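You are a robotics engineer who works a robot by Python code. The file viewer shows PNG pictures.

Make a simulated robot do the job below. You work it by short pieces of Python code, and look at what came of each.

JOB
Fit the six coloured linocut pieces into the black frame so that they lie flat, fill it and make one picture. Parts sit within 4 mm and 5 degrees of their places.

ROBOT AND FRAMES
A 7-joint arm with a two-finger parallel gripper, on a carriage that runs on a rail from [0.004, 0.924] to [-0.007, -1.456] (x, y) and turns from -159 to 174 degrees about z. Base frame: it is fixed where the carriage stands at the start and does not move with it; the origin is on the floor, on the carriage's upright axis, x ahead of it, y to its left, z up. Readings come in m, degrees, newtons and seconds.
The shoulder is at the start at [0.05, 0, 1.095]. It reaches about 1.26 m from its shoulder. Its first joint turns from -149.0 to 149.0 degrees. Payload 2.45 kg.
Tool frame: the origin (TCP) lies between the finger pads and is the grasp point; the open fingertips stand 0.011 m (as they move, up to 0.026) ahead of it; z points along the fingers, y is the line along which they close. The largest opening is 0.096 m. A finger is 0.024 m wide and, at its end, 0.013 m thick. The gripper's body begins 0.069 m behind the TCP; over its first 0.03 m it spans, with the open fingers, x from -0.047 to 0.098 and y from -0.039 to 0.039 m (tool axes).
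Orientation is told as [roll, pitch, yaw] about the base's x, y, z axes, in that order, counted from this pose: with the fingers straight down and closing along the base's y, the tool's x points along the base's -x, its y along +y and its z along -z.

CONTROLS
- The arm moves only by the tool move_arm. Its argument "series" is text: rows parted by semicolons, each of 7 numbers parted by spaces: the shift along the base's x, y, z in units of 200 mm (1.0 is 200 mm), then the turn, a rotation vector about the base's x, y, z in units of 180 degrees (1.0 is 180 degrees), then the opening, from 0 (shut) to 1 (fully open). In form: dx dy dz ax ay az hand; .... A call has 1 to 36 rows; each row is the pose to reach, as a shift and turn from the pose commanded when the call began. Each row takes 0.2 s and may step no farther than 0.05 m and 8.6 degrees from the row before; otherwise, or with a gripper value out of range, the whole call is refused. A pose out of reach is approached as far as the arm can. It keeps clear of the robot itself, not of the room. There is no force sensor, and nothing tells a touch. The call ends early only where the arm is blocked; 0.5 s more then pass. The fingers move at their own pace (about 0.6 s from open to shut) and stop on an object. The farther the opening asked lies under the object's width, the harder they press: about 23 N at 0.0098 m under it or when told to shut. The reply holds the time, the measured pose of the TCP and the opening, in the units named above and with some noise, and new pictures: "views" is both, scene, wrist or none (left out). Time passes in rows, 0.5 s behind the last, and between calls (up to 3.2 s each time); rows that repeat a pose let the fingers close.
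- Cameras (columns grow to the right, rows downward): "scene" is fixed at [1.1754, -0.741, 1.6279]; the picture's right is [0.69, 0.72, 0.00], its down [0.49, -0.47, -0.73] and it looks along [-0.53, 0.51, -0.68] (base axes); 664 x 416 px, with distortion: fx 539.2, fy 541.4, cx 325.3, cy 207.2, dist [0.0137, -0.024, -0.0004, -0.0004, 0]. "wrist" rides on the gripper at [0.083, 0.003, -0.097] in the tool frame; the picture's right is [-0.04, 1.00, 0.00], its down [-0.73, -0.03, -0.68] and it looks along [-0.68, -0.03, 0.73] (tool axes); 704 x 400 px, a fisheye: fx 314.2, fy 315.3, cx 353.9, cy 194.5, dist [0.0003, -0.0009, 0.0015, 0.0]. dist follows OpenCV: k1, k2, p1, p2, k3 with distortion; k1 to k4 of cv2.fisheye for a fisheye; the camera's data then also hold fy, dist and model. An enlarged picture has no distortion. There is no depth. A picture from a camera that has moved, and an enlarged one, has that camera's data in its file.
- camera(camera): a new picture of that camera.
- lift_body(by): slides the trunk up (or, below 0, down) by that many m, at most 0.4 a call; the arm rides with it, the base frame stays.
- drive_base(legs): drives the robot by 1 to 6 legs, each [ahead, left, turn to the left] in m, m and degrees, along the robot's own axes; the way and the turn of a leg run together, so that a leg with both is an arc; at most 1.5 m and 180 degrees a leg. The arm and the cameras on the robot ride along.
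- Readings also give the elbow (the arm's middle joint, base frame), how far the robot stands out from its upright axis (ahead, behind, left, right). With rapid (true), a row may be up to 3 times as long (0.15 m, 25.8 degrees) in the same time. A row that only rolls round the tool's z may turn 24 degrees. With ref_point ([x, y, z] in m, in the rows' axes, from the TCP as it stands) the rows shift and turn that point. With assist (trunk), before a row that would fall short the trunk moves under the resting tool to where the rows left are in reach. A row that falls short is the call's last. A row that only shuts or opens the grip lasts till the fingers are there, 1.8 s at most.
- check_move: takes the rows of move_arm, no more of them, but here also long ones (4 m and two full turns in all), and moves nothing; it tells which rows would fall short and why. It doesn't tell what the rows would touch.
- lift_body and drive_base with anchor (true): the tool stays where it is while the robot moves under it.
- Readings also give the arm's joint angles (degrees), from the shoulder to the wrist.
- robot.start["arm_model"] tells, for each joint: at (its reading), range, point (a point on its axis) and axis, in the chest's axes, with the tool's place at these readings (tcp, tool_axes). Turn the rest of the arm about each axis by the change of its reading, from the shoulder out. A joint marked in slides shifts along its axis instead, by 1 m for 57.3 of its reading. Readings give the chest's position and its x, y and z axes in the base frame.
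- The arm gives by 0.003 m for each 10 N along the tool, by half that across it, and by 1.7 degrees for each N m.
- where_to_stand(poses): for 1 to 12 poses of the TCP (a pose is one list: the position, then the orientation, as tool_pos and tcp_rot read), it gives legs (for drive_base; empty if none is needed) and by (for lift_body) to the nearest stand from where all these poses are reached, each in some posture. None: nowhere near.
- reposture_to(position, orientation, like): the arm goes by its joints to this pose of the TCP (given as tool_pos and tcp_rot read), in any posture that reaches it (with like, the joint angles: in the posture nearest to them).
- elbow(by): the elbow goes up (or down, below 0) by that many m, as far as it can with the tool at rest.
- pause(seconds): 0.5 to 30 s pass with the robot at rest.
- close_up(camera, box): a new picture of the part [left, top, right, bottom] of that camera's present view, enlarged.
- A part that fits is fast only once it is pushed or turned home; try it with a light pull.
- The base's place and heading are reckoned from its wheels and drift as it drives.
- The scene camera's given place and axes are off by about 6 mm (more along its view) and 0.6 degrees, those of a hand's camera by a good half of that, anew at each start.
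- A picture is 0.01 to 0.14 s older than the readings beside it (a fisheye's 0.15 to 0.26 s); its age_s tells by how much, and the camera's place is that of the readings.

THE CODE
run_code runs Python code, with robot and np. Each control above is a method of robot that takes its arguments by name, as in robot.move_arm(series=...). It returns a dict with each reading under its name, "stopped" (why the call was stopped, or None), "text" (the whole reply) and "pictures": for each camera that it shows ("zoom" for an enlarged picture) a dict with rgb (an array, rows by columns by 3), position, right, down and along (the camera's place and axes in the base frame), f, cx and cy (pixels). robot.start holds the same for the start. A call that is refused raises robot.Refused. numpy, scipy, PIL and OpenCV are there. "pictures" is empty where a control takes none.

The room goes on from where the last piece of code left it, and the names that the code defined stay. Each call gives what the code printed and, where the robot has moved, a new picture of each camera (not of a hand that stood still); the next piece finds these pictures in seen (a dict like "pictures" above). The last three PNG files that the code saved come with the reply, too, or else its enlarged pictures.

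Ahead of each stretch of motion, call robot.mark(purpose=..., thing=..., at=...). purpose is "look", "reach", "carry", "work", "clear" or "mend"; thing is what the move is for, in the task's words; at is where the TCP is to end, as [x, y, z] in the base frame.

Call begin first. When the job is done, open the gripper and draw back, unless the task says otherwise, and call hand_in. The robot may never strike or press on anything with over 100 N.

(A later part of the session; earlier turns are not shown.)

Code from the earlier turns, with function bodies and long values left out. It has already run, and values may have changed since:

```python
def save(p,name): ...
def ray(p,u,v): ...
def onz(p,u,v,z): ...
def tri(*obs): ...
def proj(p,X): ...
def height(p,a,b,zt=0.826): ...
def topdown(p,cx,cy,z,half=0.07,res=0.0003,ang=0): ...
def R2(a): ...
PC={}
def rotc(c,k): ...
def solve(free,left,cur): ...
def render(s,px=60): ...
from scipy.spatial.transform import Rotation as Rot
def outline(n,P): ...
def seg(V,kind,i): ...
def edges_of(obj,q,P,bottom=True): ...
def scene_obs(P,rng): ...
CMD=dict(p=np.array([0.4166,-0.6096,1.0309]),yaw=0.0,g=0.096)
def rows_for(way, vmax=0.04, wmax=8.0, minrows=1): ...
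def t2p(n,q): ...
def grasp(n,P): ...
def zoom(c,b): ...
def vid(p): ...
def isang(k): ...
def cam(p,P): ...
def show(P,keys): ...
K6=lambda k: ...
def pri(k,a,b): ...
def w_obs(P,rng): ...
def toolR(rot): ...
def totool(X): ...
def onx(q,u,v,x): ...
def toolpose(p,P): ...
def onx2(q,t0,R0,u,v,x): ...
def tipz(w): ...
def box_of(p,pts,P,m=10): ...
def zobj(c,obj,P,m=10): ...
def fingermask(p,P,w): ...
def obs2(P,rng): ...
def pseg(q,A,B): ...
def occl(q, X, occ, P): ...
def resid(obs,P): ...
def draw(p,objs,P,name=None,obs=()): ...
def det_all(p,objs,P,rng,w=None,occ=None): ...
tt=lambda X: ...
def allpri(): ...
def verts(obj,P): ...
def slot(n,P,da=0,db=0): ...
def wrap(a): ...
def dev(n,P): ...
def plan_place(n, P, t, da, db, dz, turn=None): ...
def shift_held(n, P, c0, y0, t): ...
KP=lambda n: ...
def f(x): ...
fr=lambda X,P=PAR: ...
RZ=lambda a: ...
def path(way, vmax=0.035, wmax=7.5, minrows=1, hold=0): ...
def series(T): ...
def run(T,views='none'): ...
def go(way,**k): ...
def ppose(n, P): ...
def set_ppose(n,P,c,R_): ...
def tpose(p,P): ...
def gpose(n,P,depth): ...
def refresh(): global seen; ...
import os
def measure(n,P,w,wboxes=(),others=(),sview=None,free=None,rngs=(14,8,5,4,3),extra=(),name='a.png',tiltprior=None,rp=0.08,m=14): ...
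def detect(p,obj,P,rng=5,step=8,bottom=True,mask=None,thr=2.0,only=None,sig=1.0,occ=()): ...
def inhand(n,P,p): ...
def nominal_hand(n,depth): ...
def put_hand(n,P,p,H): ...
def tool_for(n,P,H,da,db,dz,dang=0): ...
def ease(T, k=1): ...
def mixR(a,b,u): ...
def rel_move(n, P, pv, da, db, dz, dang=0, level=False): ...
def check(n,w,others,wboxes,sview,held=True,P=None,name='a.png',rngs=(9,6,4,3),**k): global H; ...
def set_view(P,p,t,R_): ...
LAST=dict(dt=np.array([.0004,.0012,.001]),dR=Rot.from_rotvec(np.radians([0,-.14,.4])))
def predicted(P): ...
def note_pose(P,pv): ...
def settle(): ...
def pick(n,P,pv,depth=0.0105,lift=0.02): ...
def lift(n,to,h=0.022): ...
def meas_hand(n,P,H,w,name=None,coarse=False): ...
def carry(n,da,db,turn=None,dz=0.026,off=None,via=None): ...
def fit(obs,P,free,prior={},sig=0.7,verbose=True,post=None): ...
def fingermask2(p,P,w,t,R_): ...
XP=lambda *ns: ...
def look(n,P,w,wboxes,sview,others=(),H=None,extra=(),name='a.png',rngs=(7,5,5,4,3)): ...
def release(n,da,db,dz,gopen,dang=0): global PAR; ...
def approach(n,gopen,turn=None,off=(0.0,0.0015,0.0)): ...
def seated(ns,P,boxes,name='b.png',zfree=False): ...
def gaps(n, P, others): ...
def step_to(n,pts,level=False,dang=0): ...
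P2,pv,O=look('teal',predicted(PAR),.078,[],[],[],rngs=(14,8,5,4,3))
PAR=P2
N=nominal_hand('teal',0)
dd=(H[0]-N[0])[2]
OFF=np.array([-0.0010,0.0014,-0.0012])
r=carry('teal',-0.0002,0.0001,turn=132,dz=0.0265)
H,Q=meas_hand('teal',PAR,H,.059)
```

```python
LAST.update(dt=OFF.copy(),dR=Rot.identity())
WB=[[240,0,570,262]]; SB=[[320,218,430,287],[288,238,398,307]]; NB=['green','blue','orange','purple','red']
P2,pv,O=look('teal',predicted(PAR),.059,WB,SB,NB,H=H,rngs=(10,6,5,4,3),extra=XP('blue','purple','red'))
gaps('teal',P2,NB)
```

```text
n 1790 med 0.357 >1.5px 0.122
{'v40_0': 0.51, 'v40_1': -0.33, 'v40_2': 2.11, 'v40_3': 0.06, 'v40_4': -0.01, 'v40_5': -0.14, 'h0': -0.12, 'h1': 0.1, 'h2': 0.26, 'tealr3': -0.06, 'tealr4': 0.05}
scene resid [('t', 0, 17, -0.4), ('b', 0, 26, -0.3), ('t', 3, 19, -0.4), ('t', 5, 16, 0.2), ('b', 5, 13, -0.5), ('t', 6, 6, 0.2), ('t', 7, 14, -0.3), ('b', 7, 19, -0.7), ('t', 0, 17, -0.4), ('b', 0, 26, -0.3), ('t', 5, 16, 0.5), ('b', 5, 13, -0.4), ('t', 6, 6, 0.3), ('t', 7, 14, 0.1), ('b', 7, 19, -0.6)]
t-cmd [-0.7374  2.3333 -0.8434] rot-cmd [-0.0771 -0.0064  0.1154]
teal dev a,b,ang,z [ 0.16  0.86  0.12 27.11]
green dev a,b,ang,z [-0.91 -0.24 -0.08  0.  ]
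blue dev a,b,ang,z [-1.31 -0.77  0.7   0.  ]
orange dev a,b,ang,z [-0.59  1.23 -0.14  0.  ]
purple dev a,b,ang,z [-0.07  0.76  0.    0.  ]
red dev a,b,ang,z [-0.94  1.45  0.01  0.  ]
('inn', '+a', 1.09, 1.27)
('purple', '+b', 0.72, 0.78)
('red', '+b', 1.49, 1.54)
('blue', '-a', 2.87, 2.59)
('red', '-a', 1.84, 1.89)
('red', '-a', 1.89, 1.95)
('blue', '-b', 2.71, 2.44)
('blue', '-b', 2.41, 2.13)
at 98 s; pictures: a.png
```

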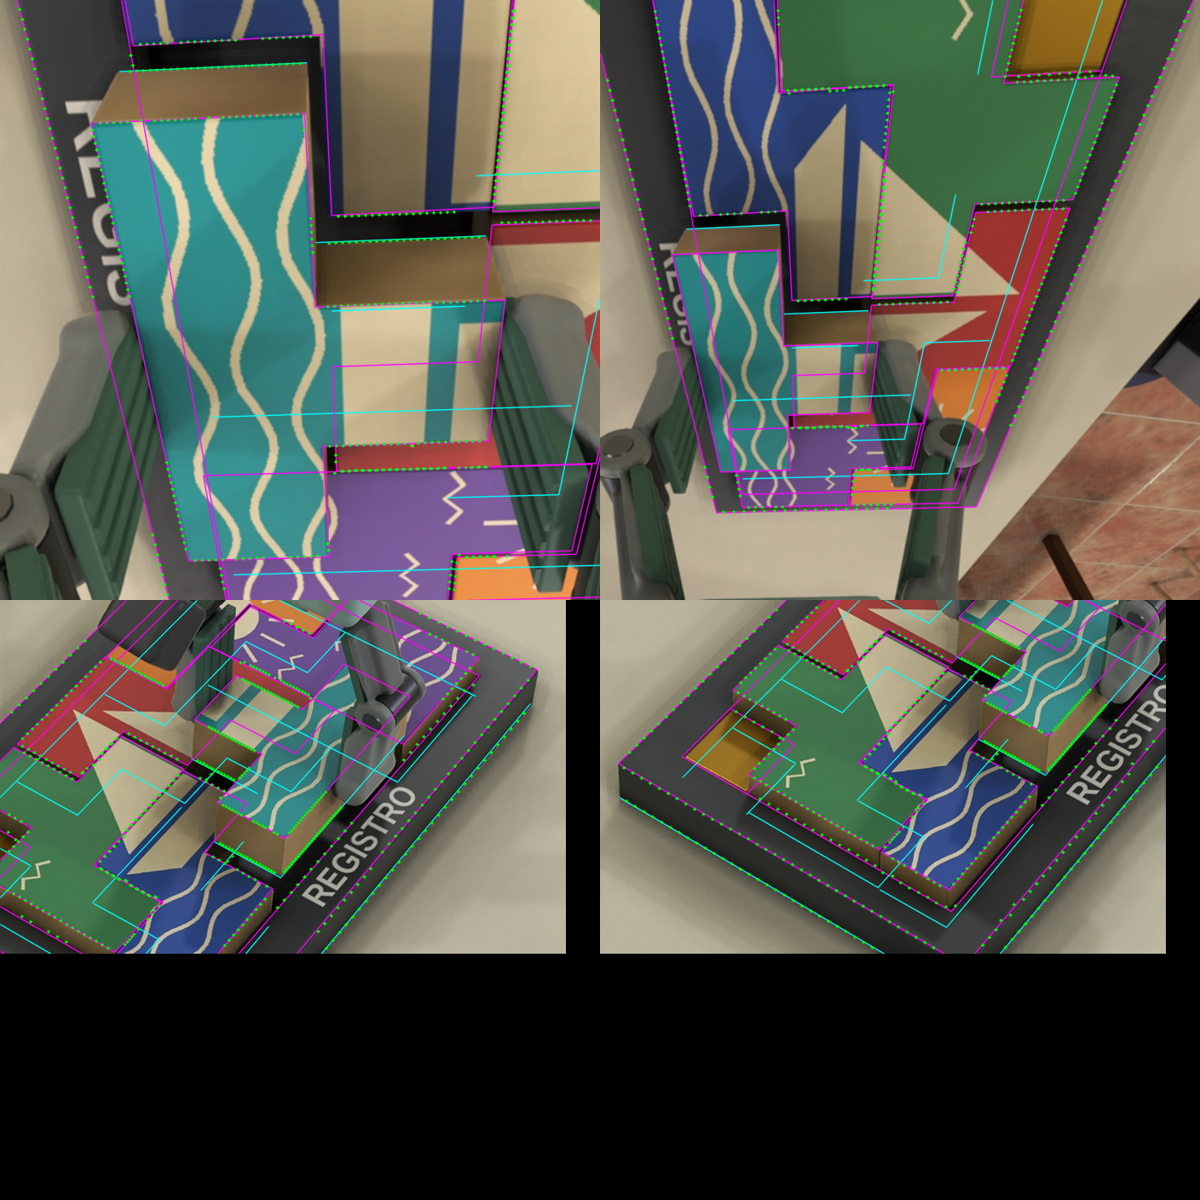

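```python
PAR=P2; note_pose(PAR,pv); H=inhand('teal',PAR,pv)
step_to('teal',[(-0.15,0.1,25),(-0.15,0.1,22.5),(-0.15,0.1,20),(-0.15,0.1,17.5)],dang=0.1)
H,Q=meas_hand('teal',PAR,H,.059)
P2,pv,O=look('teal',predicted(PAR),.059,WB,SB,NB,H=H,rngs=(7,5,5,4,3),extra=XP('blue','purple','red'))
gaps('teal',P2,NB)
```

```text
t 99.3 cmd [ 0.7165 -0.1698  0.8752] [ -0.19   0.18 100.35] | read [0.7175, -0.169, 0.8753] [-0.3, 0.4, 100.2] w 0.0591 stop None rows 4 j [14.1, 89.8, 6.5, 6.5, -0.3, -89.4, -114.4]
t 99.8 [0.7174, -0.1689, 0.8752] [-0.3, 0.4, 100.2] 0.0591
in hand: off [-0.76  0.12  6.75] rot [-0.29  0.35 -0.03] n 213 rms 0.38
n 1632 med 0.3 >1.5px 0.109
{'v41_0': -0.93, 'v41_1': 0.35, 'v41_2': 1.0, 'v41_3': -0.09, 'v41_4': 0.05, 'v41_5': -0.05, 'h0': 0.11, 'h1': -0.11, 'h2': -0.26, 'tealr3': -0.5, 'tealr4': -0.44}
scene resid [('t', 0, 17, 0.5), ('b', 0, 26, -0.2), ('t', 3, 19, 0.3), ('t', 5, 16, -0.0), ('t', 6, 5, -0.4), ('t', 7, 14, 0.3), ('t', 0, 17, 0.4), ('b', 0, 26, -0.2), ('t', 3, 11, -0.0), ('t', 5, 16, 0.3), ('t', 6, 5, -0.3), ('t', 7, 14, 0.6)]
t-cmd [-0.7762  2.3331 -1.4876] rot-cmd [-0.0598  0.1275  0.0827]
teal dev a,b,ang,z [-0.29 -0.1  -0.08 17.12]
green dev a,b,ang,z [-0.91 -0.24 -0.08  0.  ]
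blue dev a,b,ang,z [-1.29 -0.81  0.62  0.  ]
orange dev a,b,ang,z [-0.59  1.23 -0.14  0.  ]
purple dev a,b,ang,z [0.03 0.64 0.06 0.  ]
red dev a,b,ang,z [-0.88  1.42 -0.06  0.  ]
('inn', '+a', 1.53, 1.41)
('purple', '+b', 1.87, 1.81)
('red', '+b', 2.52, 2.51)
('blue', '-a', 2.43, 2.09)
('red', '-a', 1.59, 1.58)
('red', '-a', 1.58, 1.57)
('blue', '-b', 1.7, 1.37)
('blue', '-b', 1.34, 1.01)
at 100 s; pictures: scene, wrist, a.png
```

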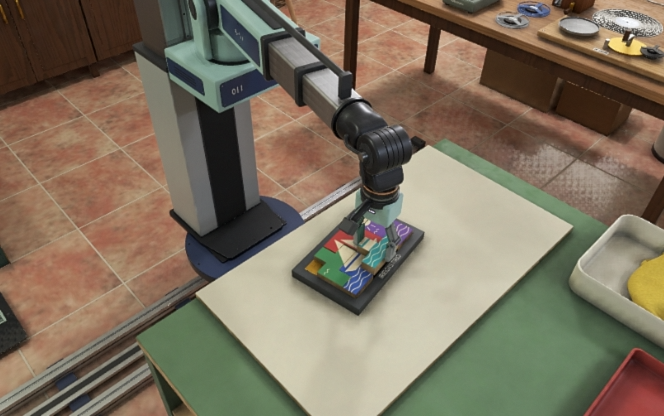

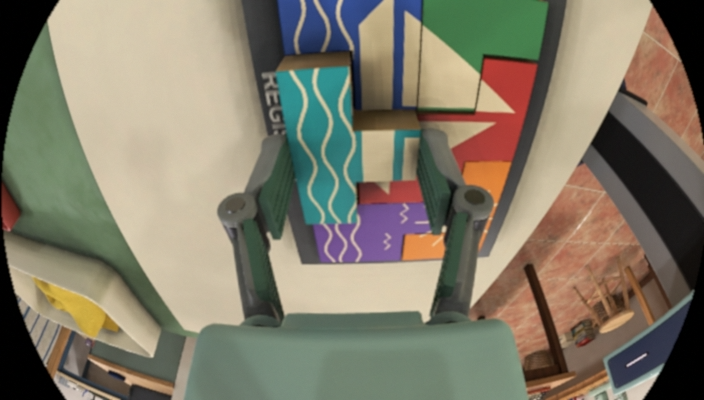

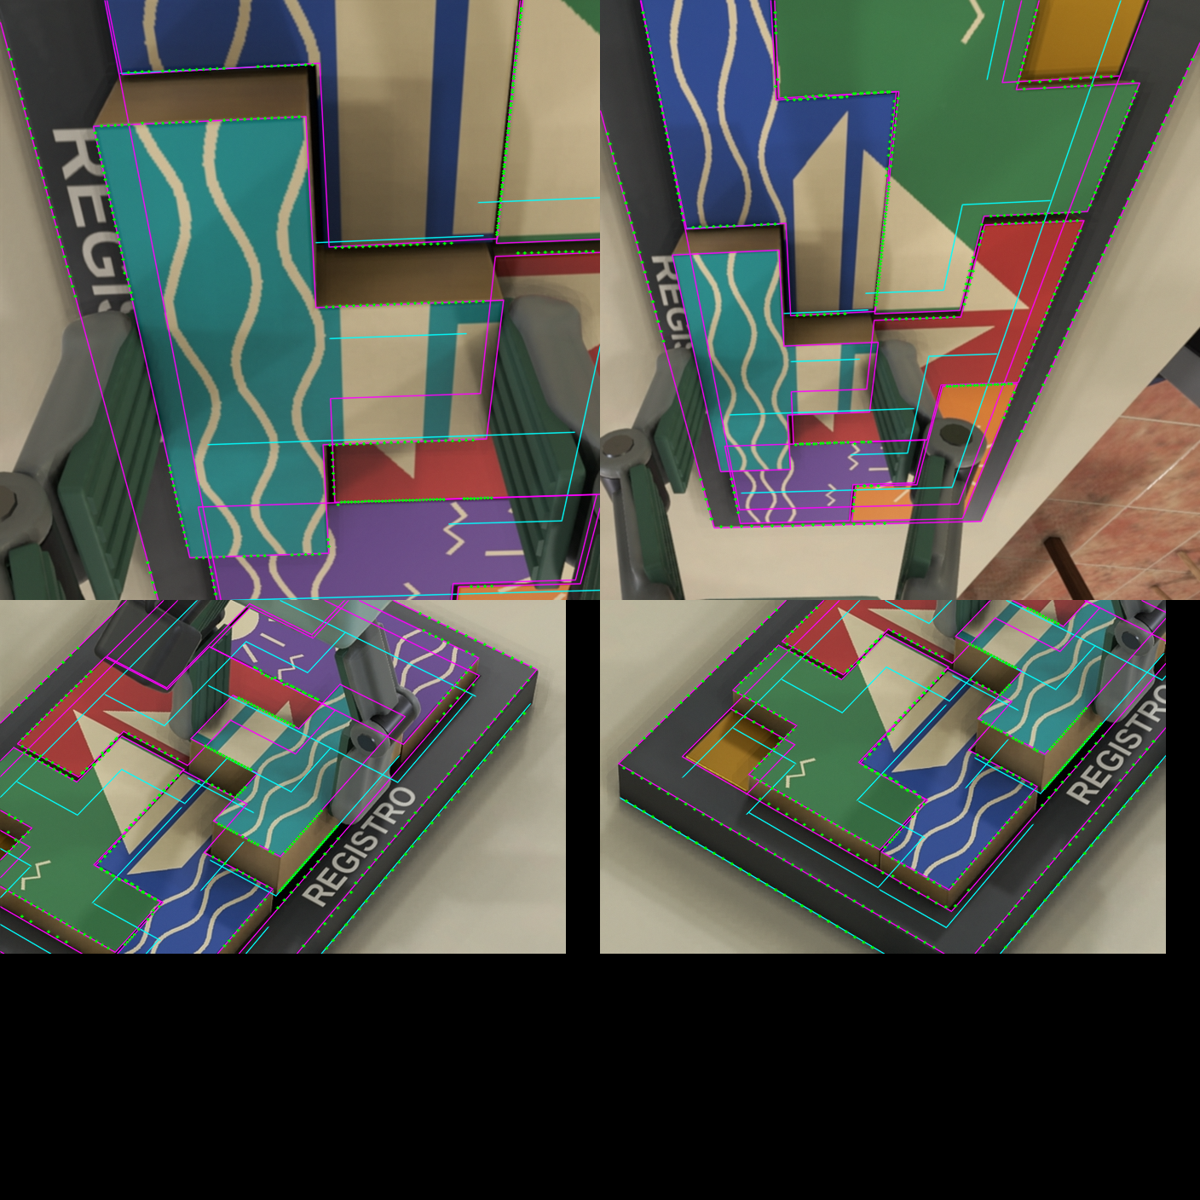

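```python
PAR=P2; note_pose(PAR,pv); H=inhand('teal',PAR,pv)
step_to('teal',[(-0.3,0.0,14),(-0.3,0.1,10.5),(-0.3,0.1,8),(-0.3,0.1,7.2)],dang=-0.08)
P2,pv,O=look('teal',predicted(PAR),.059,WB,SB,NB,H=H,rngs=(7,5,5,4,3),extra=XP('blue','purple','red'),name='c.png'); os.remove('c.png')
gaps('teal',P2,NB); save(zoom('scene',[335,218,420,280]),'a.png')
```

```text
t 101.0 cmd [ 0.7165 -0.1697  0.8653] [ -0.19   0.18 100.35] | read [0.7168, -0.1685, 0.865] [-0.3, 0.4, 100.2] w 0.0591 stop None rows 4 j [14.1, 88.9, 6.5, 6.5, -0.3, -88.6, -114.3]
t 101.5 [0.7168, -0.1685, 0.865] [-0.3, 0.4, 100.2] 0.0591
n 1580 med 0.344 >1.5px 0.132
{'v42_0': 0.55, 'v42_1': -0.43, 'v42_2': 2.65, 'v42_3': -0.07, 'v42_4': 0.08, 'v42_5': -0.0, 'h0': -0.0, 'h1': -0.02, 'h2': -0.09, 'tealr3': -0.45, 'tealr4': -0.45}
scene resid [('t', 0, 17, 0.4), ('t', 3, 17, 0.6), ('t', 5, 16, -0.2), ('t', 6, 5, 0.3), ('t', 7, 15, 0.1), ('t', 0, 17, 0.4), ('t', 3, 17, 0.2), ('t', 5, 16, 0.2), ('t', 6, 5, 0.3), ('t', 7, 15, 0.5)]
t-cmd [-0.9463  2.149  -1.4575] rot-cmd [-0.0137  0.1195  0.0846]
teal dev a,b,ang,z [-0.48 -0.04 -0.08  7.15]
green dev a,b,ang,z [-0.91 -0.24 -0.08  0.  ]
blue dev a,b,ang,z [-1.33 -0.75  0.56  0.  ]
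orange dev a,b,ang,z [-0.59  1.23 -0.14  0.  ]
purple dev a,b,ang,z [-0.04  0.6  -0.01  0.  ]
red dev a,b,ang,z [-0.88  1.42 -0.06  0.  ]
('inn', '+a', 1.72, 1.59)
('purple', '+b', 1.72, 1.68)
('red', '+b', 2.44, 2.43)
('blue', '-a', 2.24, 1.93)
('red', '-a', 1.41, 1.4)
('red', '-a', 1.4, 1.39)
('blue', '-b', 1.68, 1.38)
('blue', '-b', 1.36, 1.05)
at 101 s; pictures: scene, wrist, a.png
```

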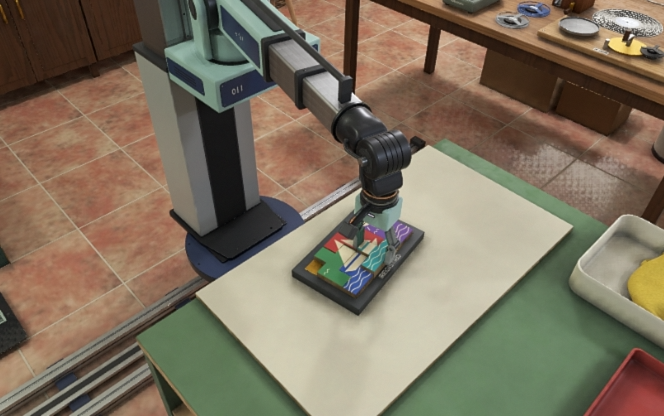

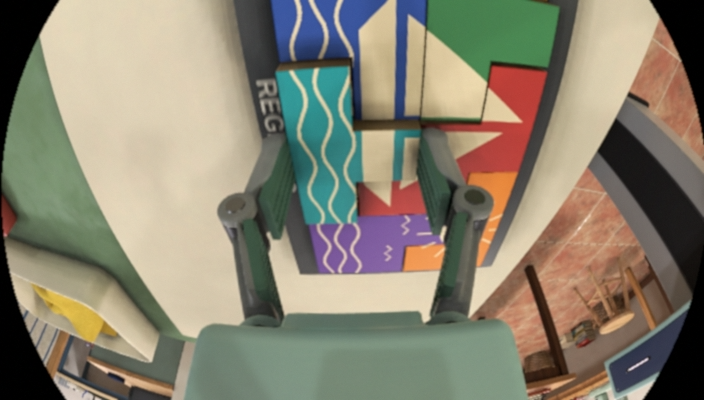

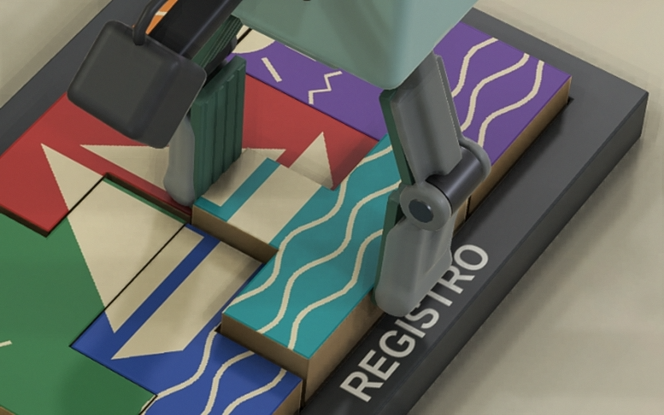

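```python
PAR=P2; note_pose(PAR,pv)
p0,R0=CMD['p'].copy(),CMD['R']; end=np.array([0.645,-0.19,0.985])
robot.mark(purpose='clear',thing='teal linocut piece',at=end.tolist())
T=[(p0,R0,0.072),(p0+[0,0,0.004],R0,0.072),(p0+[0,0,0.02],R0,0.08)]
q0=p0+[0,0,0.02]
for u,uz in[(0.08,0.25),(0.3,0.52),(0.6,0.77),(0.87,0.94),(1,1)]: T.append((q0+(end-q0)*[u,u,uz],R0,0.096))
r=run(T); settle()
w,a=slot('teal',PAR,-.0005,0); PAR.update(tealx=w[0],tealy=w[1],teala=a,tealz=PAR['fh']-PAR['fd'],tealr3=0,tealr4=0)
ALL=list(PC)
LAST.update(dt=np.array([-.001,.002,-.0012]))
P2,pv,O=look(None,predicted(PAR),.096,[[200,0,450,200]],[[288,238,398,307],[325,195,435,264],[315,222,425,291]],ALL,rngs=(8,5,4,3,3),extra=XP(*ALL)+[n+'z' for n in ALL],name='c.png')
save(zoom('scene',[283,195,433,320]),'a.png')
```

```text
t 103.8 cmd [ 0.645 -0.19   0.985] [ -0.19   0.18 100.35] | read [0.6466, -0.1872, 0.985] [-0.4, 0.4, 100.2] w 0.0955 stop None rows 8 j [17.5, 99.7, 4.9, 4.9, -0.2, -99.3, -117.8]
t 104.3 [0.6466, -0.1874, 0.9851] [-0.3, 0.4, 100.2] 0.0955
n 2066 med 0.254 >1.5px 0.113
{'v43_0': -0.69, 'v43_1': -0.91, 'v43_2': 1.25, 'v43_3': -0.12, 'v43_4': 0.07, 'v43_5': -0.09}
t-cmd [-0.479   2.0006 -1.9754] rot-cmd [0.0569 0.076  0.0887]
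red dev a,b,ang,z [-0.52  0.94 -0.15  0.58]
teal dev a,b,ang,z [-1.31 -0.51 -0.24  0.51]
orange dev a,b,ang,z [-0.33  0.74 -0.16  0.51]
purple dev a,b,ang,z [0.16 0.26 0.05 0.5 ]
green dev a,b,ang,z [-0.57 -0.6  -0.1   0.53]
blue dev a,b,ang,z [-0.99 -1.23  0.55  0.62]
at 104 s; pictures: scene, wrist, c.png, a.png
```

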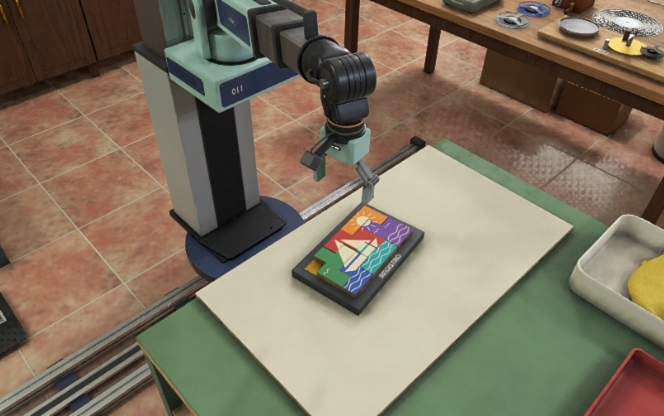

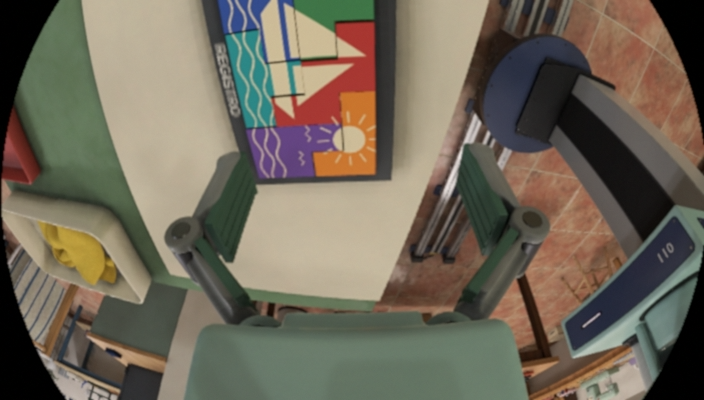

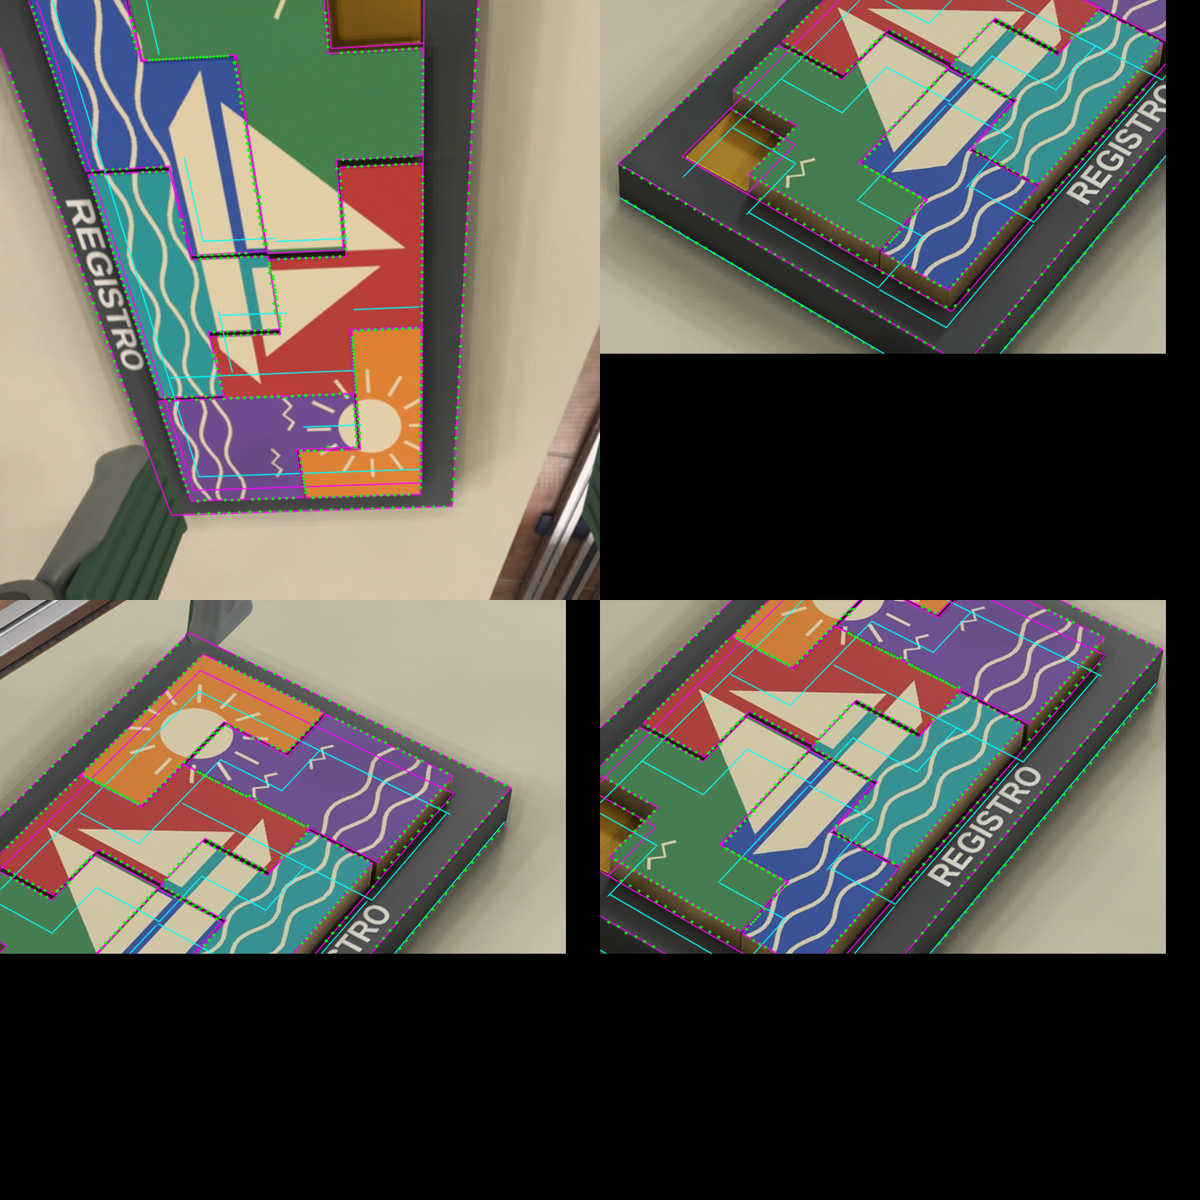

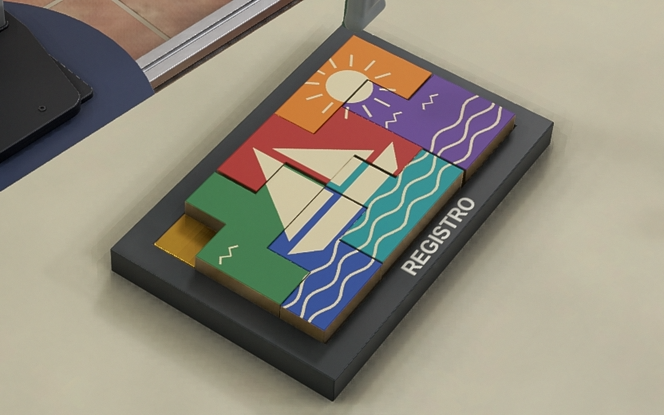

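Request:
hand_in()

```text
Handed in.
```

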